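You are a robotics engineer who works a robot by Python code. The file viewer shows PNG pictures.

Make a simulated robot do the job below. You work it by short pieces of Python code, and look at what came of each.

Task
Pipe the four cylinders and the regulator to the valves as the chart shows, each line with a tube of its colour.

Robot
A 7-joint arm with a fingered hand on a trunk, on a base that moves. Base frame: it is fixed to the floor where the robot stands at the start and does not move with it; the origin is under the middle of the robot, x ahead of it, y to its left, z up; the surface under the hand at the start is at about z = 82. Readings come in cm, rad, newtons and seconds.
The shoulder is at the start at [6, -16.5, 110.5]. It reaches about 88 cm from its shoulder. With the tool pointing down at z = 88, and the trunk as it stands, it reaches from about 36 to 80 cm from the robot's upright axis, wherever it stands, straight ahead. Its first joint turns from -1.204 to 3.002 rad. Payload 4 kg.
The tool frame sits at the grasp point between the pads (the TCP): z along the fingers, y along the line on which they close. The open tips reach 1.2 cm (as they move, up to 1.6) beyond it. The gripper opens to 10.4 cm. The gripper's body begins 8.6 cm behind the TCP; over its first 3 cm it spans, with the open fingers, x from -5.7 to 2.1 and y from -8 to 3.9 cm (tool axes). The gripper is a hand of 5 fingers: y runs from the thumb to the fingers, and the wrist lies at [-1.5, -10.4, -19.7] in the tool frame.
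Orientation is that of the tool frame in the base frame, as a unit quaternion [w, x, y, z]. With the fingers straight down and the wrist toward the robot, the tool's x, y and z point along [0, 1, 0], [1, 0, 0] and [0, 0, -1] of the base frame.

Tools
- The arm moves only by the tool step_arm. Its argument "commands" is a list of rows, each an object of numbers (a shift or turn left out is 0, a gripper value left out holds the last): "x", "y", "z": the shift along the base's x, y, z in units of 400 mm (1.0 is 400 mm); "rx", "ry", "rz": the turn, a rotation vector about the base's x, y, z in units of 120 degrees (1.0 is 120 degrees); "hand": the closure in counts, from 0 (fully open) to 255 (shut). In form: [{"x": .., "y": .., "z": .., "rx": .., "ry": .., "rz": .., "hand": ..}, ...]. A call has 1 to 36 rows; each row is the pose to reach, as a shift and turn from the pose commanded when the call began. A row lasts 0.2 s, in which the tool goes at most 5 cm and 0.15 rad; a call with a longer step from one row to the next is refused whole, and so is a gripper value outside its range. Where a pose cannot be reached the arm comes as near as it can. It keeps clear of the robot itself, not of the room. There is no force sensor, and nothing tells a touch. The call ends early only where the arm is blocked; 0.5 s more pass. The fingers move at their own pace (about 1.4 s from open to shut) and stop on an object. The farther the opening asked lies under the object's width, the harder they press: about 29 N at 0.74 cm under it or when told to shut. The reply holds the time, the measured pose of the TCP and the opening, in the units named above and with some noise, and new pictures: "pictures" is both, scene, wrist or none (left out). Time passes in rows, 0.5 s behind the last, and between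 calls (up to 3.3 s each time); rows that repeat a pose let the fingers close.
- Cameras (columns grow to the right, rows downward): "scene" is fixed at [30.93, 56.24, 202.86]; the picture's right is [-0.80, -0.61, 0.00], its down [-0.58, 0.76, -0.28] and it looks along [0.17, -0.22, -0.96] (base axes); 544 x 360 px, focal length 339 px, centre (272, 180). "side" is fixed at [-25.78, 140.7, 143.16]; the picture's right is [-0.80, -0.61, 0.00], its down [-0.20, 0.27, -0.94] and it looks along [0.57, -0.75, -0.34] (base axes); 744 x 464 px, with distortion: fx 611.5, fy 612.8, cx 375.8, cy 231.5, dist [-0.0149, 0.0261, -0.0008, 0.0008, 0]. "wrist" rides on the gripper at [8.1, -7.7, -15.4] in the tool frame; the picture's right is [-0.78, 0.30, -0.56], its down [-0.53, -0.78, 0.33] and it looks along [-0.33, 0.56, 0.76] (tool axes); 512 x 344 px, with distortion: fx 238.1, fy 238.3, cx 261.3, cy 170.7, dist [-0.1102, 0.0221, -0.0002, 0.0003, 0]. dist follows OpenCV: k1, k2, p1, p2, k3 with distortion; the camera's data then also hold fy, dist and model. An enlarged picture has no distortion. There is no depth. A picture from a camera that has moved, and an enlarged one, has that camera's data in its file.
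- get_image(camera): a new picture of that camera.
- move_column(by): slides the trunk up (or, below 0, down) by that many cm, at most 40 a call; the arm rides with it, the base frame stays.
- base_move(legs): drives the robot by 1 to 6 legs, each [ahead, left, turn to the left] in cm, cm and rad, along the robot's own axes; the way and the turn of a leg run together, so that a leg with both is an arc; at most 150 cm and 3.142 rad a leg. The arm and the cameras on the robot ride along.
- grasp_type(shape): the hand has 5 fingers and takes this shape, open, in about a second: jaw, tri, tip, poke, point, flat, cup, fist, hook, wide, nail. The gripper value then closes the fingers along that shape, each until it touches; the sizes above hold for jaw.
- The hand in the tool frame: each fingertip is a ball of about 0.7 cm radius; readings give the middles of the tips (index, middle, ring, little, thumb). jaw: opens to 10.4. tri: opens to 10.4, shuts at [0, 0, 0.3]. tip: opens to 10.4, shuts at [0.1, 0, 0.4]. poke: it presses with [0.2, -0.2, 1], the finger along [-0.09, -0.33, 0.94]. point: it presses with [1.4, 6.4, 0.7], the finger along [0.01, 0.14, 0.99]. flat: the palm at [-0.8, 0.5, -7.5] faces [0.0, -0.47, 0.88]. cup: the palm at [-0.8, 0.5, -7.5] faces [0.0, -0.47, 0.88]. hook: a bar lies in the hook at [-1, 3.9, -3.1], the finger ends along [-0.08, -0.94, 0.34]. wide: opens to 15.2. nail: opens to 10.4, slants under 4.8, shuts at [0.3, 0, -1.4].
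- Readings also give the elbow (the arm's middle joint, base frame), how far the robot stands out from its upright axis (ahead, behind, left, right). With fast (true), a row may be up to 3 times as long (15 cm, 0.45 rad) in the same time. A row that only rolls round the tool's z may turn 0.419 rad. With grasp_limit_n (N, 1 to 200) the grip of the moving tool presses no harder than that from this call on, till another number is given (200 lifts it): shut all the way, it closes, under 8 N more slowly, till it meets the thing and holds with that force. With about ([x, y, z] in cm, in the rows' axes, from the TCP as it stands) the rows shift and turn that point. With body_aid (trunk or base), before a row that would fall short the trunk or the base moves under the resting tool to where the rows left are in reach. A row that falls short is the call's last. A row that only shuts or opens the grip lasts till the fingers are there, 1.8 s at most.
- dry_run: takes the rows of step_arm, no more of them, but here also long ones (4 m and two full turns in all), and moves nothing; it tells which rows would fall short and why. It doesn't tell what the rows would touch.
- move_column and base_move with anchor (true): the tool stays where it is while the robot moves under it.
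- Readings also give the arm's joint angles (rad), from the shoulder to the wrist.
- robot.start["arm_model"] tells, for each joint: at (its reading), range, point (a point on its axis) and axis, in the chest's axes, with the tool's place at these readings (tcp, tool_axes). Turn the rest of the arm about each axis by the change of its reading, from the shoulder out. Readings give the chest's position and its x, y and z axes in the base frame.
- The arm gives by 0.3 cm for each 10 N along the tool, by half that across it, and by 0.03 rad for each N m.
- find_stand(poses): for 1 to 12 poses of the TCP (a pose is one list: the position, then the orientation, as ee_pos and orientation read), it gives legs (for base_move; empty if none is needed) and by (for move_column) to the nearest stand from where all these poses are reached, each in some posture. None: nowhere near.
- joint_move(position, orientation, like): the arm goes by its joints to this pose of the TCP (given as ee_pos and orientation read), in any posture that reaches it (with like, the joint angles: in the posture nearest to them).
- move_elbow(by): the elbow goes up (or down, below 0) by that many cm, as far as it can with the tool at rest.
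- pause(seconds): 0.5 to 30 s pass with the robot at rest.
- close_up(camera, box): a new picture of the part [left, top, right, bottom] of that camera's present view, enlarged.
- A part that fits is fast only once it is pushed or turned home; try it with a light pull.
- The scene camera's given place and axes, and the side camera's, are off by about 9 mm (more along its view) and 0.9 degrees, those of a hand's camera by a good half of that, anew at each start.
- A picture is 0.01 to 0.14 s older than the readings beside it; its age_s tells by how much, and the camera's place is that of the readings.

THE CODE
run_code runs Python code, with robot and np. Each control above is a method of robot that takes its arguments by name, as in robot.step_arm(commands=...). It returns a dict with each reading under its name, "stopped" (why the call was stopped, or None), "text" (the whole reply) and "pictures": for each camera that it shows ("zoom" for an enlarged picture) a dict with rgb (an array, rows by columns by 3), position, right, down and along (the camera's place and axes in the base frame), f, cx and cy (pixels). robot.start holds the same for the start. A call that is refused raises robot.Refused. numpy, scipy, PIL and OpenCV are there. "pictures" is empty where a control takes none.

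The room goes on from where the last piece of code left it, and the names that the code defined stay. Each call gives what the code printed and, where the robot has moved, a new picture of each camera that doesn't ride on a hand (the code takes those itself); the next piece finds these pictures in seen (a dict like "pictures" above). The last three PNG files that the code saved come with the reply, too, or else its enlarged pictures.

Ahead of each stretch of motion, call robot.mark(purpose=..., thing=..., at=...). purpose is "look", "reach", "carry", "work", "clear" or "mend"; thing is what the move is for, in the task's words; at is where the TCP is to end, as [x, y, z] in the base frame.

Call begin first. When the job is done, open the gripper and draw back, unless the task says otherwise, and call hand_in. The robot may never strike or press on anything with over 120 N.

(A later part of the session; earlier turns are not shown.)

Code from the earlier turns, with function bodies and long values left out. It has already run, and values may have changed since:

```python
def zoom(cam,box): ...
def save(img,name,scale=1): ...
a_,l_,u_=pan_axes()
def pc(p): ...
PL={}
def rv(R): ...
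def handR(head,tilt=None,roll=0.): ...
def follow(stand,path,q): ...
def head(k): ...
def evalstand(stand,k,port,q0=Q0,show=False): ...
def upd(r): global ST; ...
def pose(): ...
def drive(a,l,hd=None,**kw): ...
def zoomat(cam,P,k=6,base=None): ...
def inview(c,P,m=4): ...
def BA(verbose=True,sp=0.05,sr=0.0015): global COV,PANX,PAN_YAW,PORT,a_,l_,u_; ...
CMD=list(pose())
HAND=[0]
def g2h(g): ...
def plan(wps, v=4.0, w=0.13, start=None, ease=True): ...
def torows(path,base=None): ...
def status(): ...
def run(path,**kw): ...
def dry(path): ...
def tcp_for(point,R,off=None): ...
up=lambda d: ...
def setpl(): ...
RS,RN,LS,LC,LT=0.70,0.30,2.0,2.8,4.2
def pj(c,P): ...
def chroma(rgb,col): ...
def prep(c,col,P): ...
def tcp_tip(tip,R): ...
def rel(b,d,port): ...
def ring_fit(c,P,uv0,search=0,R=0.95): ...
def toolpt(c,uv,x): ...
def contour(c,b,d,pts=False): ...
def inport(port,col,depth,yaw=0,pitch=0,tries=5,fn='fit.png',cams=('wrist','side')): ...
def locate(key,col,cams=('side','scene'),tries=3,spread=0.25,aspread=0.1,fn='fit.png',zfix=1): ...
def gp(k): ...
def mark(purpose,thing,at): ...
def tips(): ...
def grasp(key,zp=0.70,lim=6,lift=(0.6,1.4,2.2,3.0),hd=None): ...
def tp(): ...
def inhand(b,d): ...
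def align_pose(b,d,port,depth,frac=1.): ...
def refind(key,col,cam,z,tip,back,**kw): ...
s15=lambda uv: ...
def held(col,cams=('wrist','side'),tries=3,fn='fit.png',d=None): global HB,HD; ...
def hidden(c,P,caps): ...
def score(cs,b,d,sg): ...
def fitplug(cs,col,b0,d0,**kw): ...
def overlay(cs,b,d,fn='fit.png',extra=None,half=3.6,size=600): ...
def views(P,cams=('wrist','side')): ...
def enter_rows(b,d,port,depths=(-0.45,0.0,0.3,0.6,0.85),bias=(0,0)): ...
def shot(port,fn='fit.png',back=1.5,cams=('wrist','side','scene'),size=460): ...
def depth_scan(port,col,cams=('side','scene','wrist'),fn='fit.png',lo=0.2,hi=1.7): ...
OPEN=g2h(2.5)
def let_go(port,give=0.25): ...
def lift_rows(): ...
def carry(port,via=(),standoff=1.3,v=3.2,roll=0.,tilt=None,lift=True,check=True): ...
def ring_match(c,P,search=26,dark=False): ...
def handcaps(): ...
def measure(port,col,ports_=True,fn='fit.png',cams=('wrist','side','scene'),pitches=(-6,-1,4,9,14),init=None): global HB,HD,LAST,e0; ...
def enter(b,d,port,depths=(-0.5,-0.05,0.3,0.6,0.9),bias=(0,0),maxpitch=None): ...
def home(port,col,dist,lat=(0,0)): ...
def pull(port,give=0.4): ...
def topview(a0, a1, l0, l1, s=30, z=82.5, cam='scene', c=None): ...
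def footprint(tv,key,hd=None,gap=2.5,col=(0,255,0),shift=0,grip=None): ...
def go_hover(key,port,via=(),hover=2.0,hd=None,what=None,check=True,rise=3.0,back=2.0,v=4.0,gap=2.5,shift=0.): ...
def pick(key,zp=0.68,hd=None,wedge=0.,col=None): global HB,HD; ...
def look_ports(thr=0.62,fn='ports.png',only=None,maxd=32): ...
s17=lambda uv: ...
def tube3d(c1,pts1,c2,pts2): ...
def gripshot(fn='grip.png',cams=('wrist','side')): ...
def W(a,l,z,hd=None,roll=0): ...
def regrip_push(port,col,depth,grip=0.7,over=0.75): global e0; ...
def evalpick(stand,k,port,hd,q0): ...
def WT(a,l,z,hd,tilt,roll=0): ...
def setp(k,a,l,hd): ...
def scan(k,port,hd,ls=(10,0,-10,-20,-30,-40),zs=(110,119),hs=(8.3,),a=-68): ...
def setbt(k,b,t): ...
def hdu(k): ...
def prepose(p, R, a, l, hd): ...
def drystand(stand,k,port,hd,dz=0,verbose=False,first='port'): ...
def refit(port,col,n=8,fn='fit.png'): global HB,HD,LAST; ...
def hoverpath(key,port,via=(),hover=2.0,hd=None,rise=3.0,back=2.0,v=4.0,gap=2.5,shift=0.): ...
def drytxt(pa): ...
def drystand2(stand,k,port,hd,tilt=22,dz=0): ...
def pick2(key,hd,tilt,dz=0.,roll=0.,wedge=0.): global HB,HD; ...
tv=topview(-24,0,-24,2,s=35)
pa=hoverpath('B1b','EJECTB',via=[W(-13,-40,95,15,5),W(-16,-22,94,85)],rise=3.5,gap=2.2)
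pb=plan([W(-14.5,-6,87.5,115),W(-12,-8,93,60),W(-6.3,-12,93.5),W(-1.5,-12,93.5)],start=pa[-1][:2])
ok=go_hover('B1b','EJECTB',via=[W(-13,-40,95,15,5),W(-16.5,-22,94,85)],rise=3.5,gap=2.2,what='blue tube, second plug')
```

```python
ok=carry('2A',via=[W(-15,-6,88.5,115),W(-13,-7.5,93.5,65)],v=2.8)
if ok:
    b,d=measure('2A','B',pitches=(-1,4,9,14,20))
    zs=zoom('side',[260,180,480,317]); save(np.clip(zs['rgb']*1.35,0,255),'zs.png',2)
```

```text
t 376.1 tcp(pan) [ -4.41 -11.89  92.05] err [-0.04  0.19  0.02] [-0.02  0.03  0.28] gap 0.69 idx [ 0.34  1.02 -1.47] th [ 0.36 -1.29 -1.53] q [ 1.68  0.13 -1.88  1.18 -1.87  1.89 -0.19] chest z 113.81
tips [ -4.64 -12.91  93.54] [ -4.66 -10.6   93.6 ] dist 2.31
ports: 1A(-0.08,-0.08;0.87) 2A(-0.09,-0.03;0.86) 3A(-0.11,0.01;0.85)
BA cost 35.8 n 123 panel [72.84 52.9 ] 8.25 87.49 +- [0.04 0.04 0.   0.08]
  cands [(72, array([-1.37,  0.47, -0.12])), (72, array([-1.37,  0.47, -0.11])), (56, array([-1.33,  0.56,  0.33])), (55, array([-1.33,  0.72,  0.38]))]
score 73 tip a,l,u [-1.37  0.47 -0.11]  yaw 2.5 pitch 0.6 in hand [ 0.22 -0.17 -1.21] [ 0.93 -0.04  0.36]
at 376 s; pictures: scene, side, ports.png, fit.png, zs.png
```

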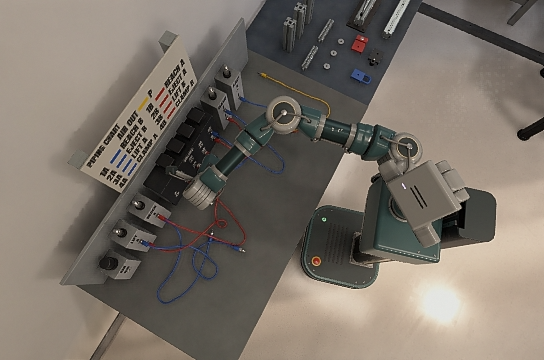

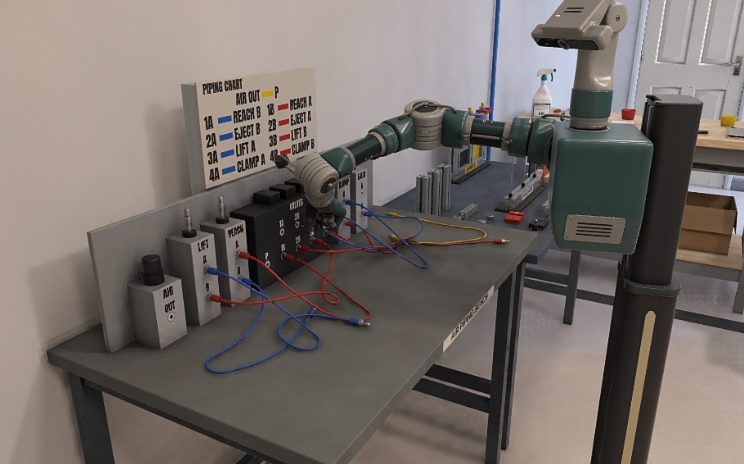

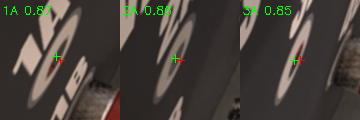

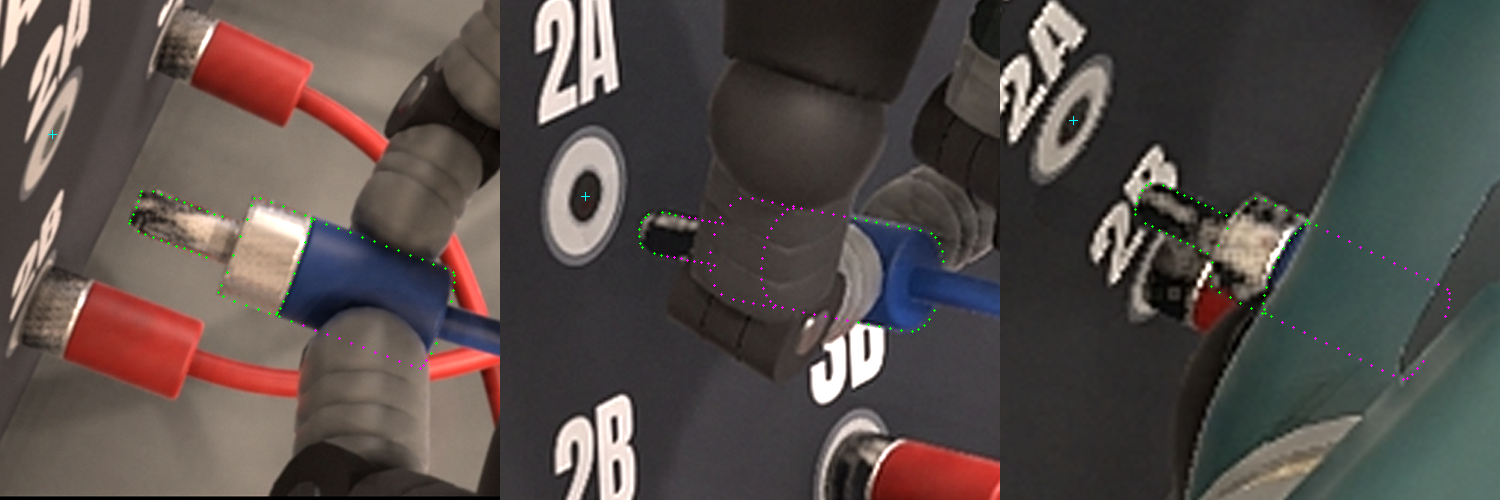

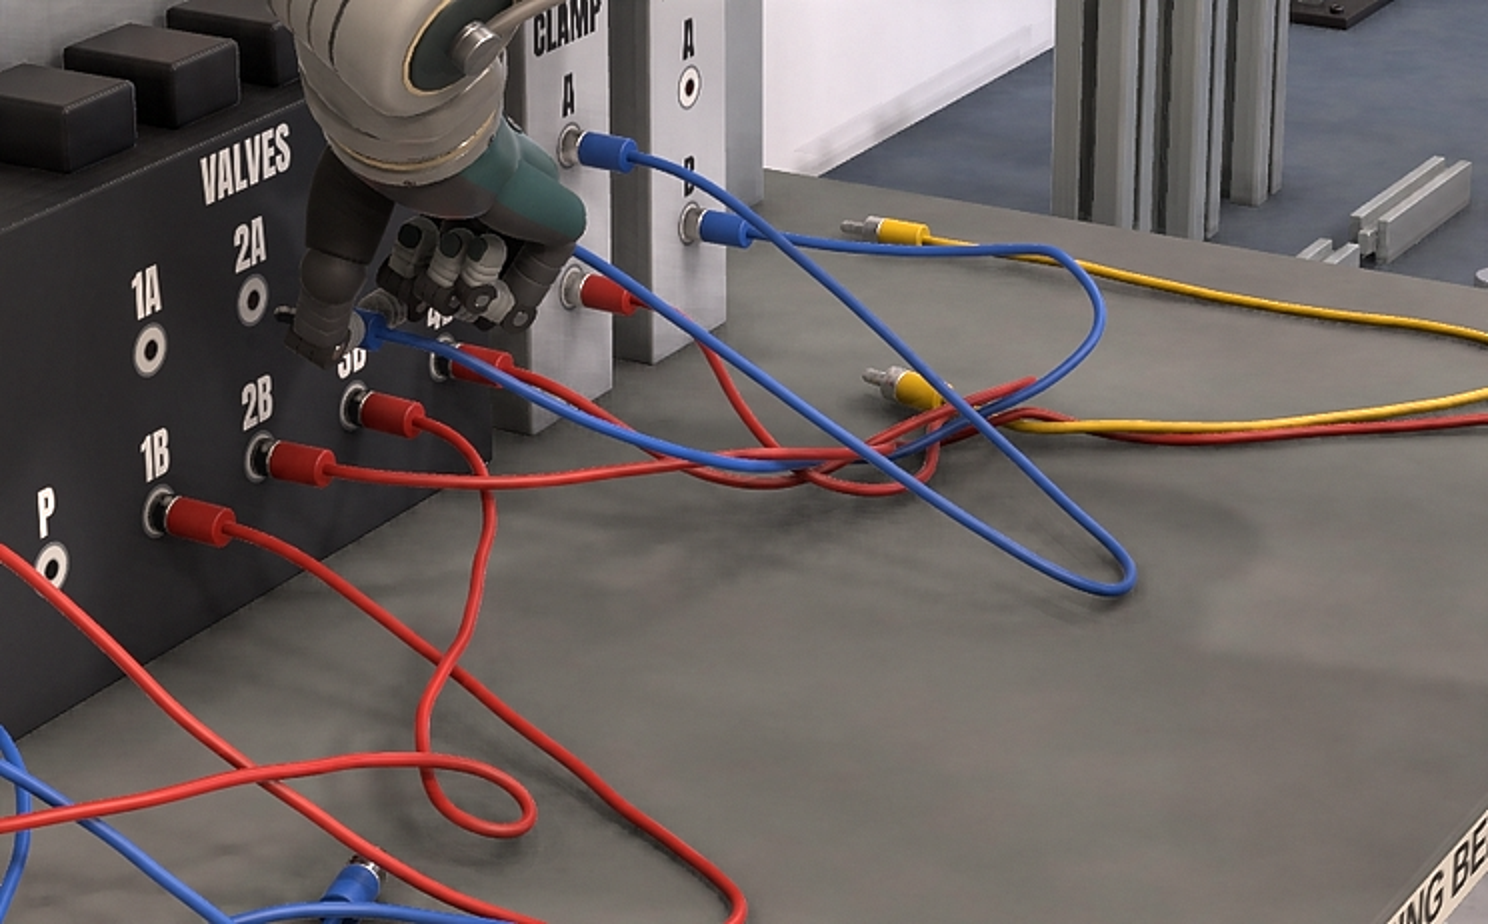

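```python
import inspect
enter(b,d,'2A',maxpitch=0); depth_scan('2A','B',lo=-0.3)
```

```text
t 377.6 tcp(pan) [ -2.23 -12.15  92.25] err [-0.13  0.25  0.08] [-0.22  0.04  0.14] gap 0.72 idx [ 0.32  0.97 -1.39] th [ 0.28 -1.26 -1.54] q [ 1.66  0.09 -1.89  1.03 -1.87  1.87 -0.25] chest z 113.89
tips [ -2.49 -13.1   93.66] [ -2.49 -10.87  93.78] dist 2.24
give [-0.08  0.07  0.05]
depth 2A side 0.81 (10) scene -0.27 (8) wrist 0.84 (20)
at 378 s; pictures: scene, side, fit.png
```

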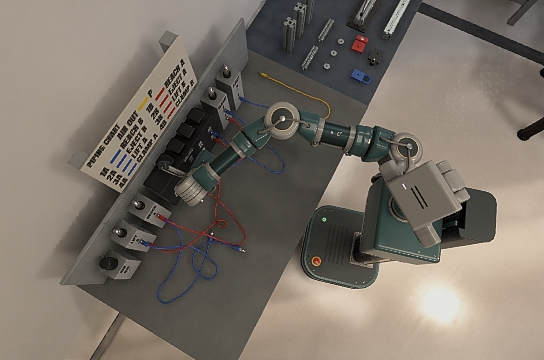

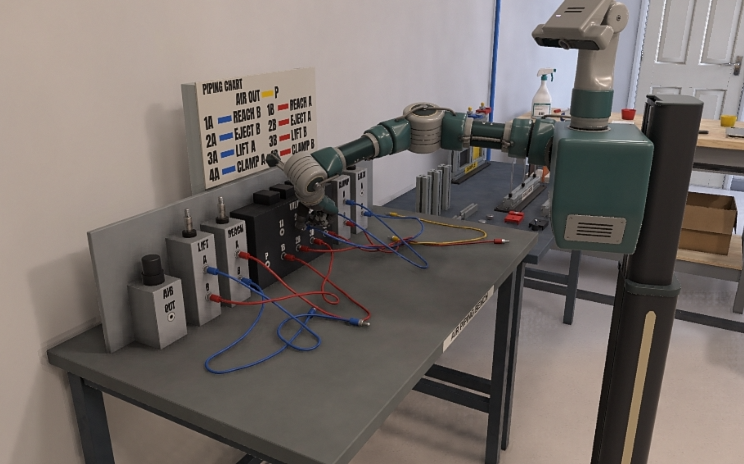

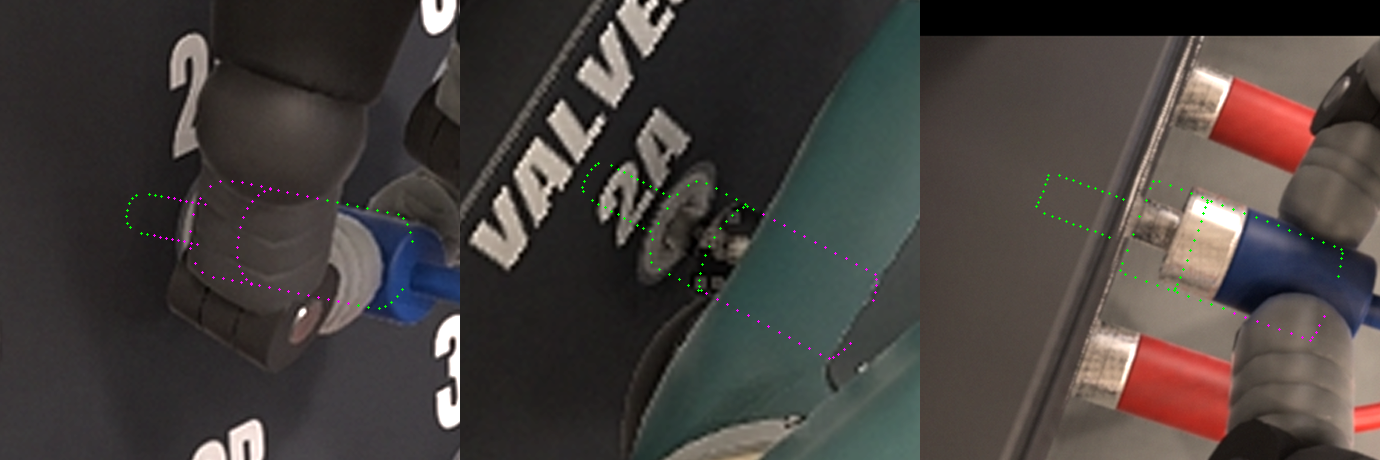

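```python
home('2A','B',1.3)
```

```text
t 378.7 tcp(pan) [ -1.41 -12.11  92.34] err [-0.6   0.21  0.17] [-0.25  0.16  0.26] gap 0.7 idx [ 0.41  0.97 -1.37] th [ 0.04 -1.2  -1.65] q [ 1.66  0.07 -1.89  0.98 -1.88  1.85 -0.29] chest z 113.85
tips [ -1.57 -13.07  93.77] [ -1.93 -10.89  93.88] dist 2.22
give [-0.56  0.1   0.14]
depth 2A side 1.46 (12) scene 1.34 (3) wrist 1.34 (16)
at 379 s; pictures: scene, side, fit.png
```

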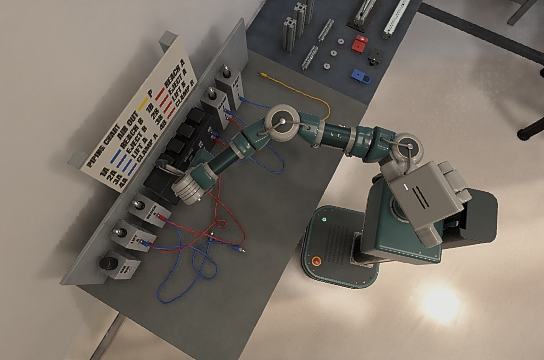

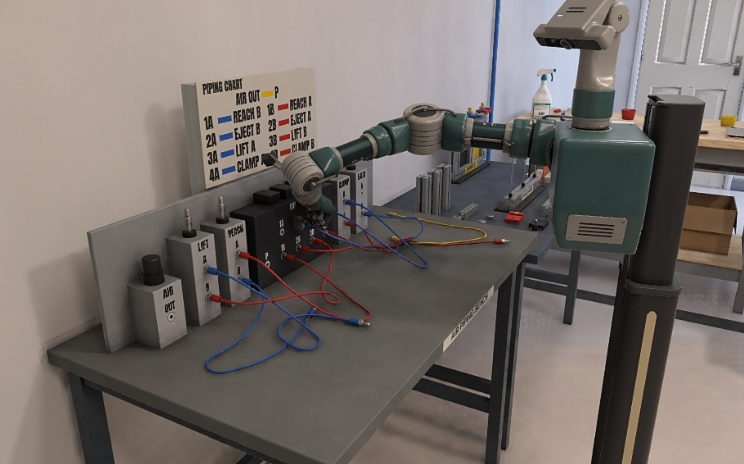

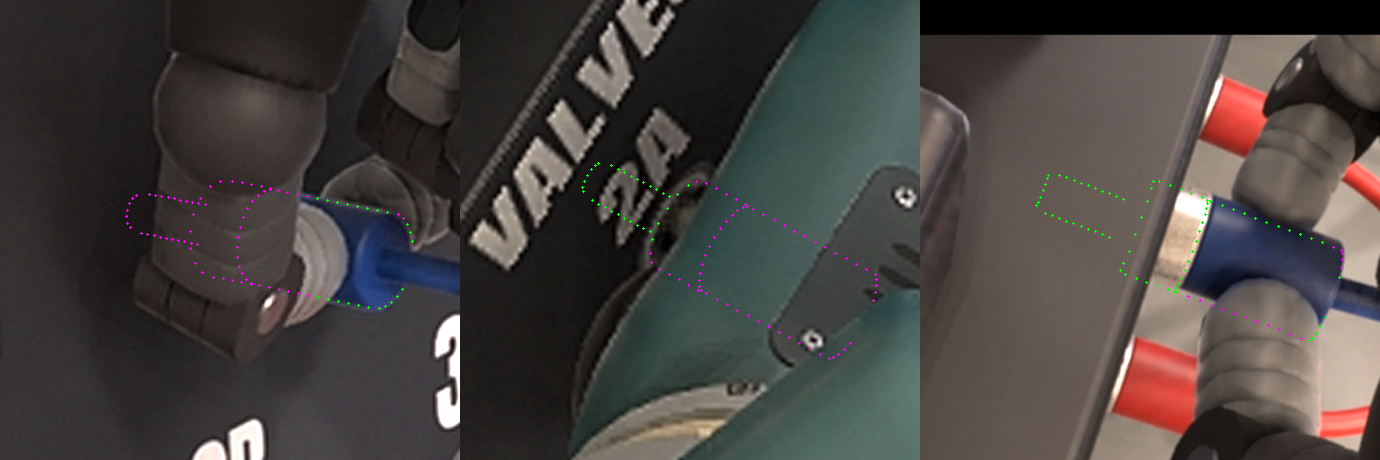

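```python
pull('2A',0.55); depth_scan('2A','B')
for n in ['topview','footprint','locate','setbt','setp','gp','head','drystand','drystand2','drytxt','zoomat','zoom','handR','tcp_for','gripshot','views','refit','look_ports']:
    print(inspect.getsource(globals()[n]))
```

```text
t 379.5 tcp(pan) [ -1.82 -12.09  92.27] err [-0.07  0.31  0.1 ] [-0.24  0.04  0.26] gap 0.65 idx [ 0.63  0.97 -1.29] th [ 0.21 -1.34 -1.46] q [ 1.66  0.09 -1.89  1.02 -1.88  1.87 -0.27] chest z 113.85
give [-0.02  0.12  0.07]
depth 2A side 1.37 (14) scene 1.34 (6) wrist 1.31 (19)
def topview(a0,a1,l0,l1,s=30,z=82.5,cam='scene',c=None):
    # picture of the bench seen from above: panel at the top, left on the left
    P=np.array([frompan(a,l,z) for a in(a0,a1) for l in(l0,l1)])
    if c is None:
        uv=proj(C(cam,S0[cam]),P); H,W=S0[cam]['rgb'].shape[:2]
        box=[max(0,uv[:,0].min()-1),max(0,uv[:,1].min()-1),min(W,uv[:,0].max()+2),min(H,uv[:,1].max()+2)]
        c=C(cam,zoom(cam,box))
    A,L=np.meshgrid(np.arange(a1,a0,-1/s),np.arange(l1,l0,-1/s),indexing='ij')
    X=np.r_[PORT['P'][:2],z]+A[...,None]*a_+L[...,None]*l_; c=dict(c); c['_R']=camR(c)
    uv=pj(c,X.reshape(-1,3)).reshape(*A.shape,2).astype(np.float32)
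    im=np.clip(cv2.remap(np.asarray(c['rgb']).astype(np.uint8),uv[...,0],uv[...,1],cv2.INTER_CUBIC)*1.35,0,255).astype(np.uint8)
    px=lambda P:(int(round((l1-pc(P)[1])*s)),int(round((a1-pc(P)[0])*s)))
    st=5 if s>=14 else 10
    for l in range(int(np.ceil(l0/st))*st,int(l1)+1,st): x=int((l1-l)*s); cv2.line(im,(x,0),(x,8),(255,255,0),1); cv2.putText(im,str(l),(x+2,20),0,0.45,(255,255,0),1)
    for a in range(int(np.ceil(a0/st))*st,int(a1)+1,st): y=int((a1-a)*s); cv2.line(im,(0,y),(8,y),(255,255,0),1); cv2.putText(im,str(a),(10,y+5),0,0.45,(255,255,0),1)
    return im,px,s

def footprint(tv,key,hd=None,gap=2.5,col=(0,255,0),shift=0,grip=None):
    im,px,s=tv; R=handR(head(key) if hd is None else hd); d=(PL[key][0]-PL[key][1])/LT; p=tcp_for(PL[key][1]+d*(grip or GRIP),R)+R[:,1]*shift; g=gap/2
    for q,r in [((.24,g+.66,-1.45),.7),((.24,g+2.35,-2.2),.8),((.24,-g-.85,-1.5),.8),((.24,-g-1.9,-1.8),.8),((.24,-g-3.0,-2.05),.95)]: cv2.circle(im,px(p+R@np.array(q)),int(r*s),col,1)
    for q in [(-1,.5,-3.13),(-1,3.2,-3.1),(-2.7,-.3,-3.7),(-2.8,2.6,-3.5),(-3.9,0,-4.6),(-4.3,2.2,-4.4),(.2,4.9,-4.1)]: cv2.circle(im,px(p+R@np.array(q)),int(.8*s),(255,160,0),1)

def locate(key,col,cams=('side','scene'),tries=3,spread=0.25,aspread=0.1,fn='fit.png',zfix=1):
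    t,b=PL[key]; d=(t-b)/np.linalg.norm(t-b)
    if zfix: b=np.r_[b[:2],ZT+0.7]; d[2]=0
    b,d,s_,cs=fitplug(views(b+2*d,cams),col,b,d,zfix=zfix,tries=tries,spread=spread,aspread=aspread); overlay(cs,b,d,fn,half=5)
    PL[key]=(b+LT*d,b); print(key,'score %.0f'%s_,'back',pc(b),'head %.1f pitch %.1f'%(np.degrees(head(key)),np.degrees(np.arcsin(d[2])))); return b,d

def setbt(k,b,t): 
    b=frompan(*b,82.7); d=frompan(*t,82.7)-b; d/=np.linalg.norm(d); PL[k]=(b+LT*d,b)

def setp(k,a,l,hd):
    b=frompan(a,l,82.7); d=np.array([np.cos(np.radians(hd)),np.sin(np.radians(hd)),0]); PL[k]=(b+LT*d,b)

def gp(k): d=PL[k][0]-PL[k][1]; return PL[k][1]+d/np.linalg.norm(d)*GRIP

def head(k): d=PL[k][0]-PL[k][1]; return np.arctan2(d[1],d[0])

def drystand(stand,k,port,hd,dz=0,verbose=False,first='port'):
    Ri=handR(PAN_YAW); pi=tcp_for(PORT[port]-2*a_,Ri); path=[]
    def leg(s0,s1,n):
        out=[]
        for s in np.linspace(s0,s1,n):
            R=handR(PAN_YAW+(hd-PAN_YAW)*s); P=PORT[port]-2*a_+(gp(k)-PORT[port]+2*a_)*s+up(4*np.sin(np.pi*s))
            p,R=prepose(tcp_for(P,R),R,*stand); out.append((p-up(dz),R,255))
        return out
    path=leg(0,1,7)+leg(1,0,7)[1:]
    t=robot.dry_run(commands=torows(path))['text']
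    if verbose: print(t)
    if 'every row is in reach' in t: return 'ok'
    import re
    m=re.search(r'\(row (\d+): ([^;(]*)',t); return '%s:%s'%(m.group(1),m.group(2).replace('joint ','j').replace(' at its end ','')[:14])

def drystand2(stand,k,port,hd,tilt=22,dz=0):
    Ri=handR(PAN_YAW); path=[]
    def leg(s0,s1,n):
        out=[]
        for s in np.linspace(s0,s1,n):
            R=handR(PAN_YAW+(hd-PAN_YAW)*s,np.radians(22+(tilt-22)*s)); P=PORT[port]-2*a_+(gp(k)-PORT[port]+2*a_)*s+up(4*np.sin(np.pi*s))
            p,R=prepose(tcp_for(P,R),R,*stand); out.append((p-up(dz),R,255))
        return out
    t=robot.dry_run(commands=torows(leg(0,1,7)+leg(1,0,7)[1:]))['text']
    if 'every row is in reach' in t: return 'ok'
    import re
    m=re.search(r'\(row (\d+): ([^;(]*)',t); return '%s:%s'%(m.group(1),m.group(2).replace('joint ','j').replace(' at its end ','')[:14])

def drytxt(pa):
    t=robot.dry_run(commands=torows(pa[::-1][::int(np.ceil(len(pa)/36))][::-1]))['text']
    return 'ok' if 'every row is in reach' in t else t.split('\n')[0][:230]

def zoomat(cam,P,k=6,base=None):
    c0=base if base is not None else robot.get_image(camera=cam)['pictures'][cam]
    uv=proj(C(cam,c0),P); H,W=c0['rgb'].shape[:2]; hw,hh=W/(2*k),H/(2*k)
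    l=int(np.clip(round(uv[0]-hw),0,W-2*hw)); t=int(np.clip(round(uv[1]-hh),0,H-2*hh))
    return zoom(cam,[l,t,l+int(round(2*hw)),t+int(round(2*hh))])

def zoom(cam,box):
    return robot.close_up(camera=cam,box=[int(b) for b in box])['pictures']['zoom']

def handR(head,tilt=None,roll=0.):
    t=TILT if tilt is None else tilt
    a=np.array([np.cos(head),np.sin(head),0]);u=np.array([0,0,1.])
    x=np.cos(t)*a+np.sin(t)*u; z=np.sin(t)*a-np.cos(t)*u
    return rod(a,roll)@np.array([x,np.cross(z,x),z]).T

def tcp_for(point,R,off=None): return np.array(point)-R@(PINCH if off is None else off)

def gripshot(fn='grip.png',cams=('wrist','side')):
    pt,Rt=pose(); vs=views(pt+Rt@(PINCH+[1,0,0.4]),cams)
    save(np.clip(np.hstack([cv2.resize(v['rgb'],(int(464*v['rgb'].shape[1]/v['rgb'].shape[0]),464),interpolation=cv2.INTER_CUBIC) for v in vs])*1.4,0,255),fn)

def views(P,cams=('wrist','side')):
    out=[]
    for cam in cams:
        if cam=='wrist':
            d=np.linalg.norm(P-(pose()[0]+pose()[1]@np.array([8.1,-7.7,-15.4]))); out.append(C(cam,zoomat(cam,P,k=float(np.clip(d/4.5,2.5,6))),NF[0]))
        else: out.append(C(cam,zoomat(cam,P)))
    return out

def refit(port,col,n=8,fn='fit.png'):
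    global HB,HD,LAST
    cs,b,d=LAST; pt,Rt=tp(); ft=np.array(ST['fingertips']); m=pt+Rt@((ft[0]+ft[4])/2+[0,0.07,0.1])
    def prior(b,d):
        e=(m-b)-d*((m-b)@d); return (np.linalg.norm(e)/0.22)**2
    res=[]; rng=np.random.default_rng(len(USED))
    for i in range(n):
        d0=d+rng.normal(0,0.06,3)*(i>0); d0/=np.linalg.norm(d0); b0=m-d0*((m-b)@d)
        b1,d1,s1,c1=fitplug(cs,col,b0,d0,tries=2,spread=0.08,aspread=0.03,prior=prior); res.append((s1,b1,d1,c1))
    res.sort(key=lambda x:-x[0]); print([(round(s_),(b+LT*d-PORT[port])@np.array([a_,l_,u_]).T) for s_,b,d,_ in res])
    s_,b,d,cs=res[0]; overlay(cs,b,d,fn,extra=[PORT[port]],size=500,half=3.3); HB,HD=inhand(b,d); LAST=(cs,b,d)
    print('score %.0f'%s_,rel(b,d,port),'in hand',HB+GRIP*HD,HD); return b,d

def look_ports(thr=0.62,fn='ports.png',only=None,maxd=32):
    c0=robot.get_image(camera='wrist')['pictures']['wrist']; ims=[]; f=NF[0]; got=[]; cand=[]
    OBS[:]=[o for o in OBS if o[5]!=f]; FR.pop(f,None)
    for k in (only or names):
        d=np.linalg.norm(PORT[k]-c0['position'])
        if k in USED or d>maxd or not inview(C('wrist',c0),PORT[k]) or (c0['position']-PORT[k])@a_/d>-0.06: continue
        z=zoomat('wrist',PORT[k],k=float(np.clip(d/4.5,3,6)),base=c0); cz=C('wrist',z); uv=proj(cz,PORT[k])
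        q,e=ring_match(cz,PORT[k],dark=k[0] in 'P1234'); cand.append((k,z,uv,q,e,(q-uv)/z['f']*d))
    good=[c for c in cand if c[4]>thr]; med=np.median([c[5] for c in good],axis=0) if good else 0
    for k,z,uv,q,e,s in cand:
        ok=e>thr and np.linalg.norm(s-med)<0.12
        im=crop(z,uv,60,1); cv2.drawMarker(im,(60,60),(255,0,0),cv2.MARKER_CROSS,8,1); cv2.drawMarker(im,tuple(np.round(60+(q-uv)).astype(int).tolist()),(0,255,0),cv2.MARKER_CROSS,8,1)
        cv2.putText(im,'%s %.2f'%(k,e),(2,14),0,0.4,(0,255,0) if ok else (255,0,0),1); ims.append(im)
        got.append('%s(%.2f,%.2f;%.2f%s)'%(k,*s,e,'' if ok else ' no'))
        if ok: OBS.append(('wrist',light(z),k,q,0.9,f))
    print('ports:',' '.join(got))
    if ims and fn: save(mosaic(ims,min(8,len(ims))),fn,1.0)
at 379 s; pictures: scene, side, fit.png
```

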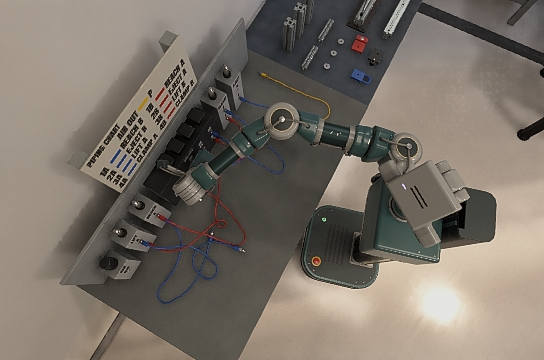

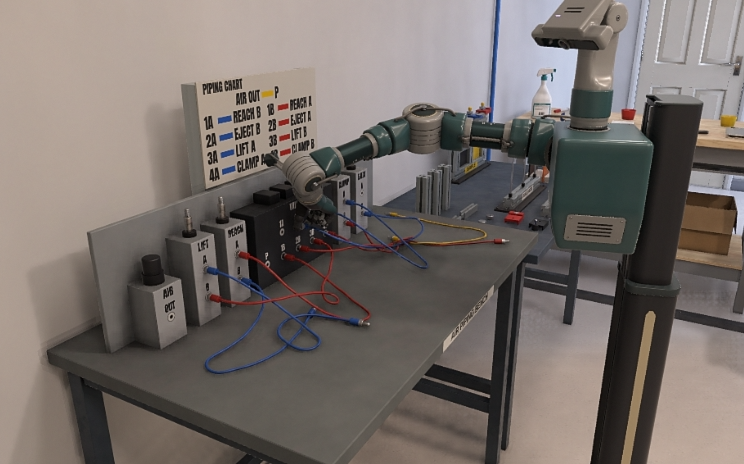

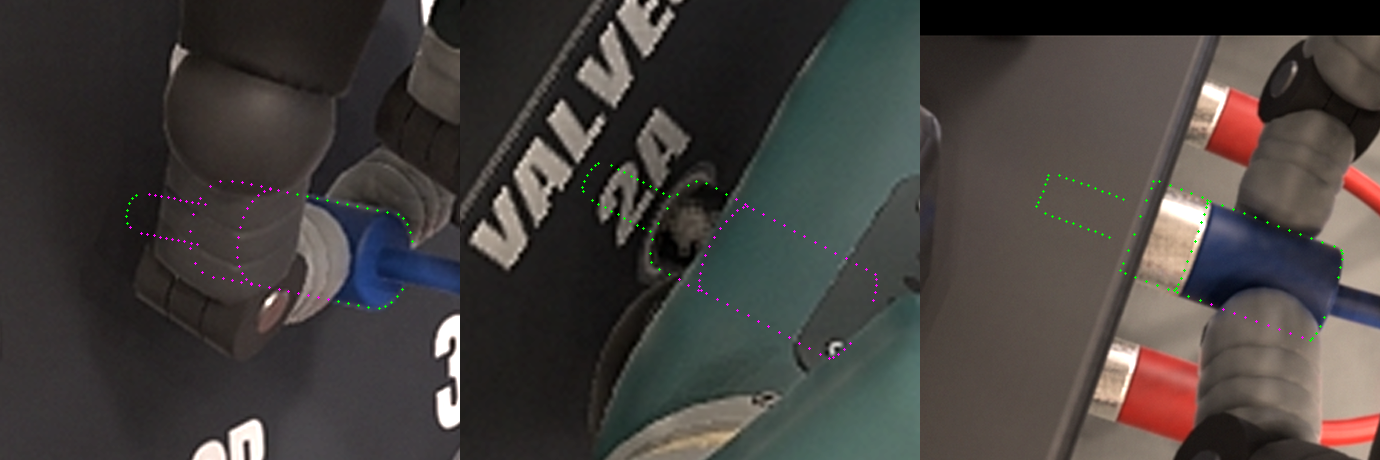

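```python
print({k:(np.round(pc(v[1]),1),round(np.degrees(head(k)))) for k,v in PL.items()})
setp('B2a',-25.5,6,-163); locate('B2a','B',fn='fit.png')
setp('B4b',-17.3,8.7,-60); locate('B4b','B',fn='fit2.png')
tv=topview(-36,2,-16,38,s=24); footprint(tv,'B2a',gap=2.3); footprint(tv,'B4b',gap=2.3); save(tv[0],'top.png',1.0)
```

```text
{'Y1': (array([ -7.6, -38.9,  82.7]), 60), 'Y2': (array([-13.4, -63.4,  82.7]), 26), 'R2a': (array([-18.2, -26.2,  82.7]), 140), 'R2b': (array([-21.6, -30.6,  82.7]), 138), 'R3a': (array([-30.8, -32.6,  82.7]), 152), 'R3b': (array([-34. , -51.5,  82.7]), -148), 'B1a': (array([-10.3, -66.9,  82.3]), -82), 'B1b': (array([-14.1,  -9.1,  82.7]), 135), 'B2a': (array([-24. ,   4.8,  82.7]), -167), 'B2b': (array([-6.2, -1.6, 82.7]), 1), 'B3a': (array([-32.2, -15.3,  82.7]), -103), 'B3b': (array([-30.7, -34.5,  82.7]), -92), 'R4a': (array([-19.6,  14.5,  82.7]), -122), 'R4b': (array([-27.9,  13.8,  82.7]), -48), 'B4a': (array([-16.6,  28.4,  82.7]), -15), 'B4b': (array([-17.3,   8.7,  82.7]), -62), 'R1a': (array([-7.2,  1.4, 82.7]), 107), 'R1b': (array([-12.3,  -1.7,  82.7]), 91)}
B2a score 92 back [-25.86   6.25  82.7 ] head -163.4 pitch 0.0
B4b score 76 back [-17.32   8.3   82.7 ] head -64.4 pitch 0.0
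at 379 s; pictures: fit.png, fit2.png, top.png
```

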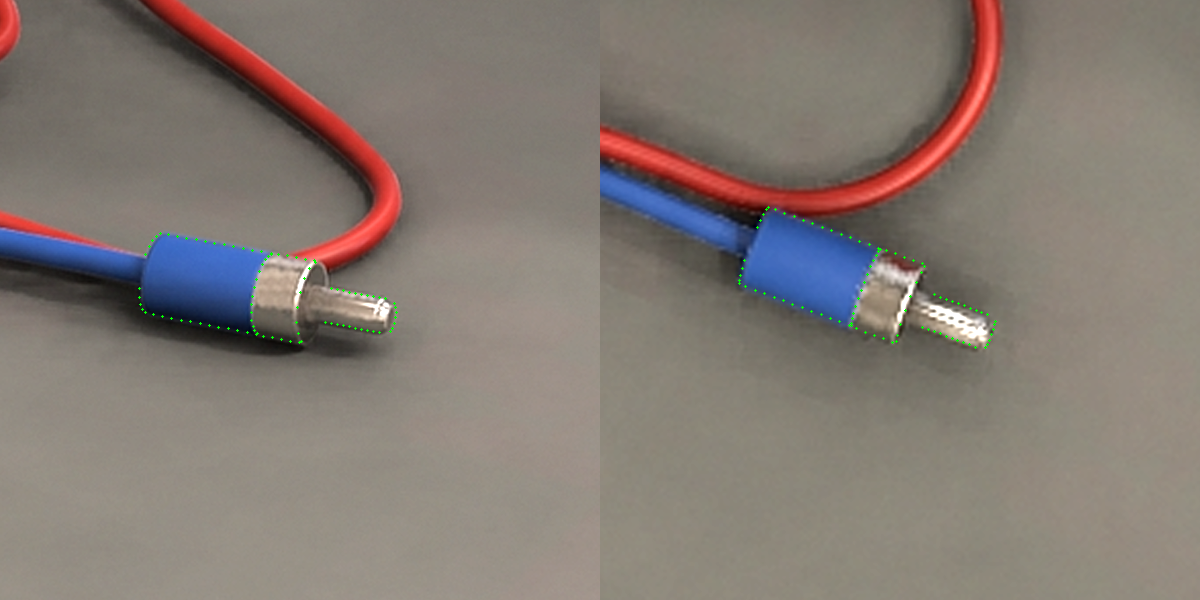

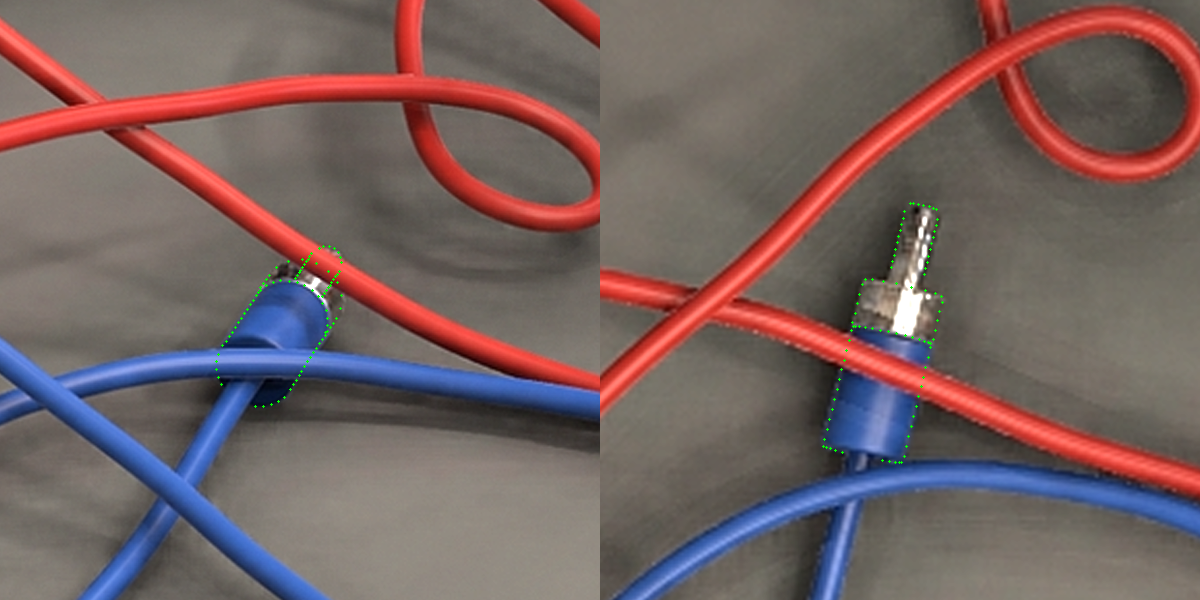

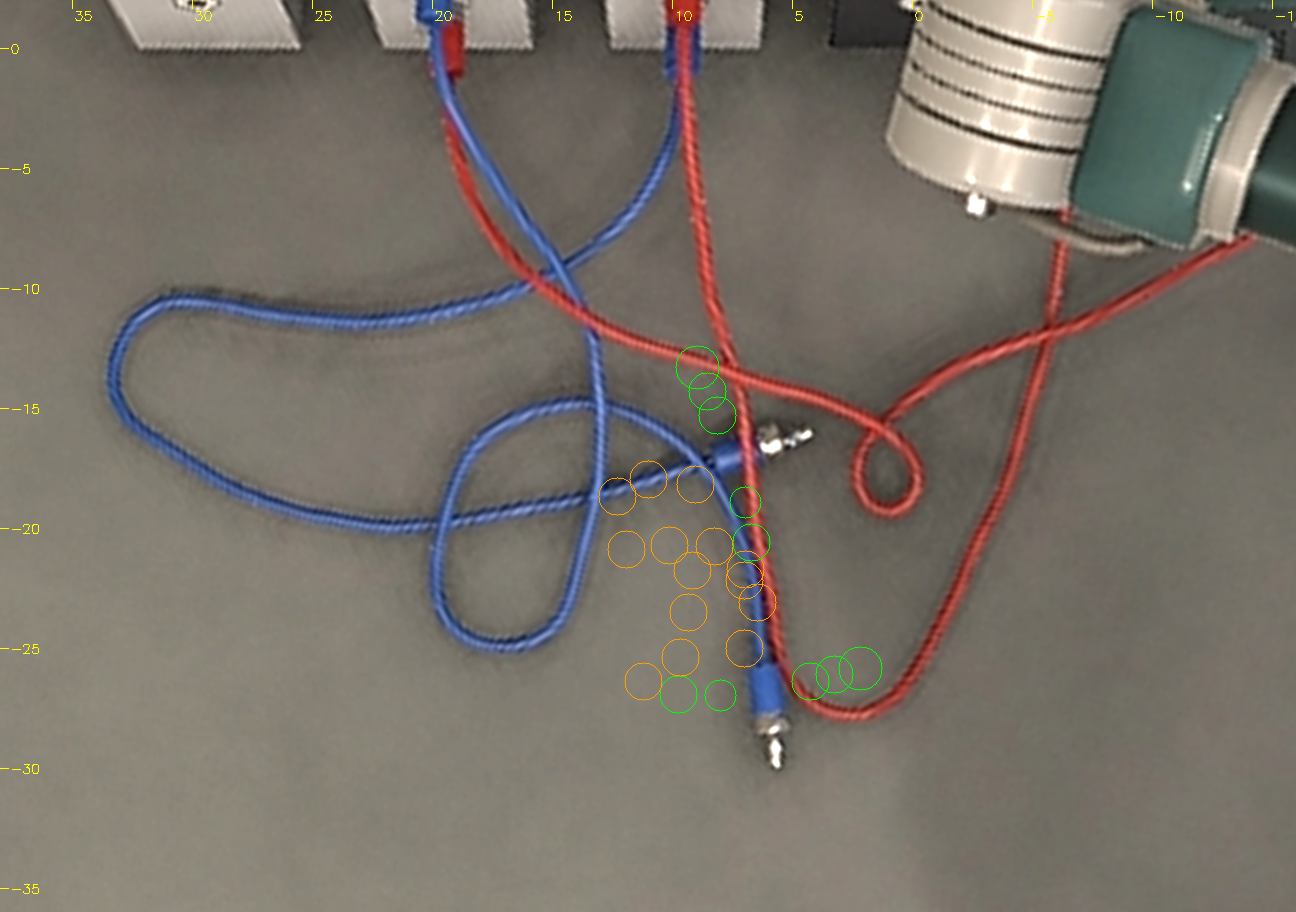

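```python
stand=(-68,6,np.radians(12)); hdB=head('B2a')
print(drystand(stand,'B2a','3A',hdB), drystand(stand,'B4b','1A',head('B4b')))
pa=let_go('2A'); st=pa[-1][:2]; h0=HAND[0]; HAND[0]=OPEN
pe,Re=prepose(*W(-27.5,6,95,np.degrees(hdB)),*stand); print(pc(pe),np.degrees(np.arctan2(Re[1,0],Re[0,0])))
pa+=plan([(st[0]+up(3.8)-2*a_,st[1]),W(-14,-11,101,-50),(pe,Re,g2h(2.3))],start=st); HAND[0]=h0
print(len(pa),drytxt(pa)); PA=pa
print(robot.dry_run(commands=torows(pa[::-1][::int(np.ceil(len(pa)/36))][::-1]))['text'][:600])
```

```text
ok ok
[-28.75 -14.84  93.55] -151.40226244902442
26 ok
every row is in reach
fingertips at the last pose, as now bent (base frame): [[46.0, 35.1, 95.1], [49.3, 35.4, 98.8], [50.9, 36.2, 98.7], [52.1, 36.7, 98.7], [47.4, 33.3, 95.1]]
at 379 s; pictures: scene, side
```

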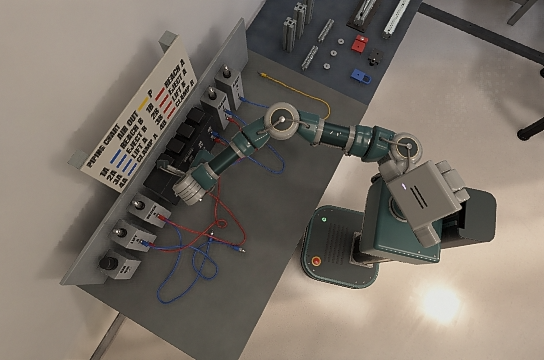

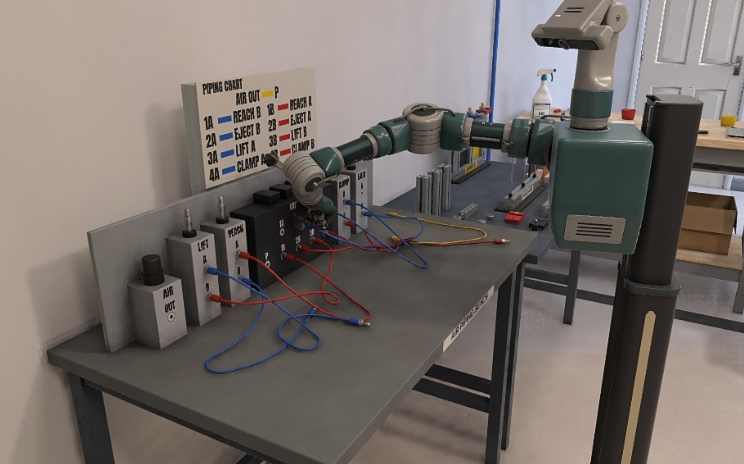

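```python
mark('clear','plug in 2A',pe)
ok=run(PA)
if ok:
    depth_scan('2A','B',cams=('side','scene'))
    mark('reach','blue tube for 3A',tcp_for(gp('B2a'),handR(hdB)))
    r=drive(*stand); print(r.get('stopped')); CMD[:]=pose(); status()
    locate('B2a','B',cams=('wrist','side'),fn='fit2.png')
```

```text
t 385.3 tcp(pan) [-28.67 -14.67  93.54] err [ 0.06  0.18 -0.01] [0.19 0.44 0.25] gap 2.34 idx [ 0.32  1.88 -1.31] th [ 0.16 -1.94 -1.52] q [ 2.    0.64 -2.21  1.81 -0.47  0.96  2.17] chest z 113.63
depth 2A side 1.34 (38) scene 1.34 (38)
leg [ 5.01 28.83 -0.21] now [-68.03   6.52] 11.9
None
t 387.5 tcp(pan) [-27.59   6.09  93.55] err [0. 0. 0.] [0. 0. 0.] gap 2.34 idx [ 0.32  1.88 -1.31] th [ 0.16 -1.94 -1.52] q [ 2.    0.64 -2.21  1.81 -0.47  0.96  2.17] chest z 113.73
B2a score 67 back [-25.84   6.23  82.7 ] head -163.6 pitch 0.0
at 387 s; pictures: scene, side, fit.png, fit2.png
```

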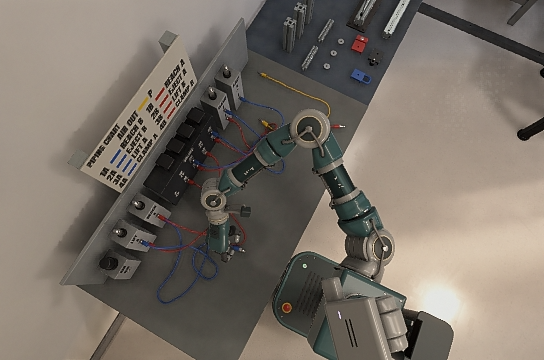

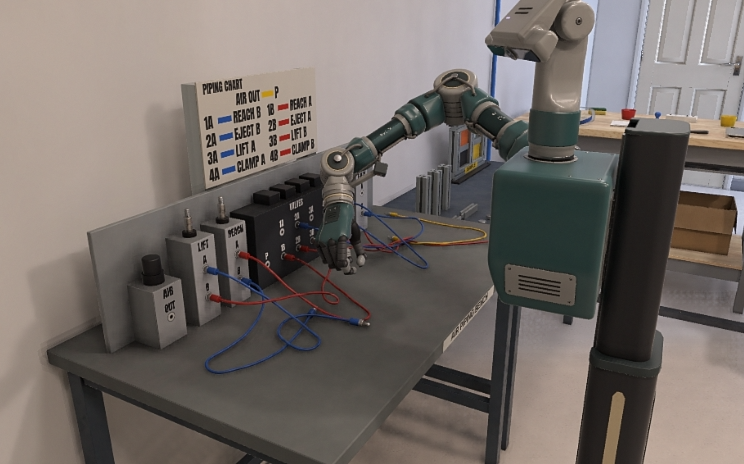

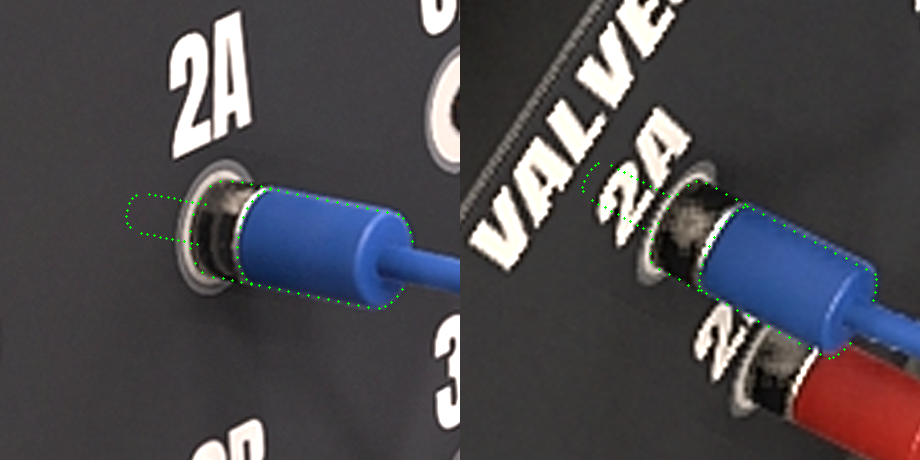

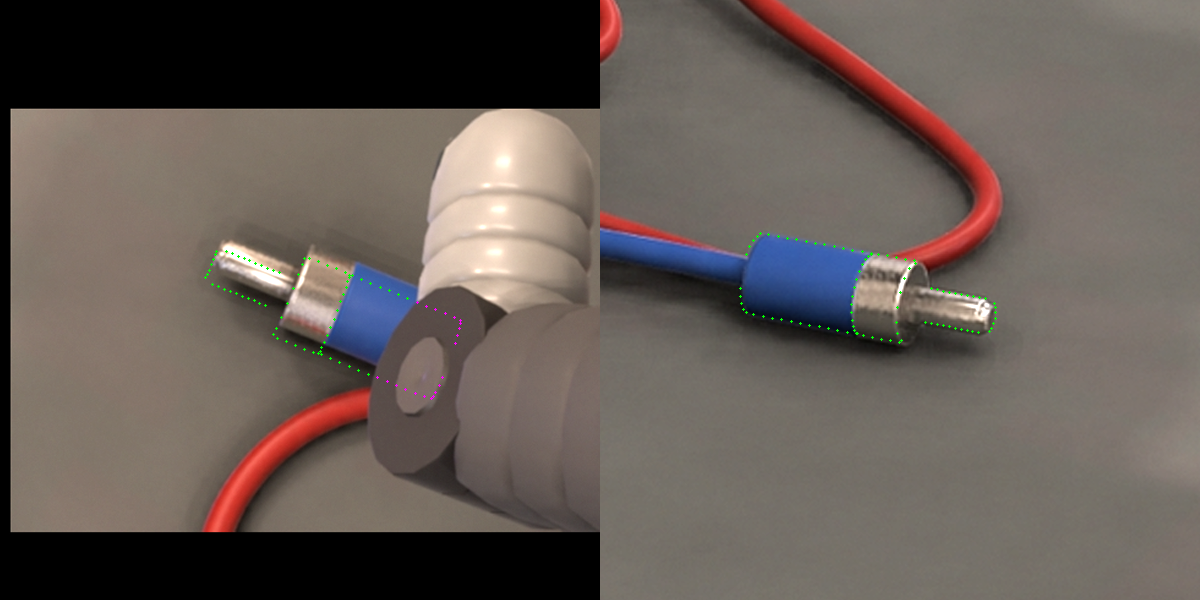

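```python
Rg=handR(head('B2a')); dn=(PL['B2a'][0]-PL['B2a'][1])/LT
p=tcp_for(gp('B2a')+2.7*dn,Rg)
run(plan([(p+up(2.2),Rg,g2h(2.3))],v=3.5)); tips()
old=PL['B2a']
locate('B2a','B',cams=('wrist','side'),fn='fit.png'); both=PL['B2a']
locate('B2a','B',cams=('wrist',),fn='fit2.png')
```

```text
t 389.3 tcp(pan) [-29.7    5.9   83.53] err [-0.08  0.11  0.08] [-0.37  0.07 -0.19] gap 2.34 idx [ 0.32  1.88 -1.31] th [ 0.16 -1.94 -1.52] q [ 1.8   0.64 -2.25  1.83 -0.61  0.78  2.14] chest z 113.68
tips [-29.77   7.8   84.85] [-29.02   4.05  85.01] dist 3.83
B2a score 44 back [-25.84   6.3   82.7 ] head -163.2 pitch 0.0
B2a score 28 back [-25.83   6.3   82.7 ] head -163.3 pitch 0.0
at 389 s; pictures: scene, side, fit.png, fit2.png
```

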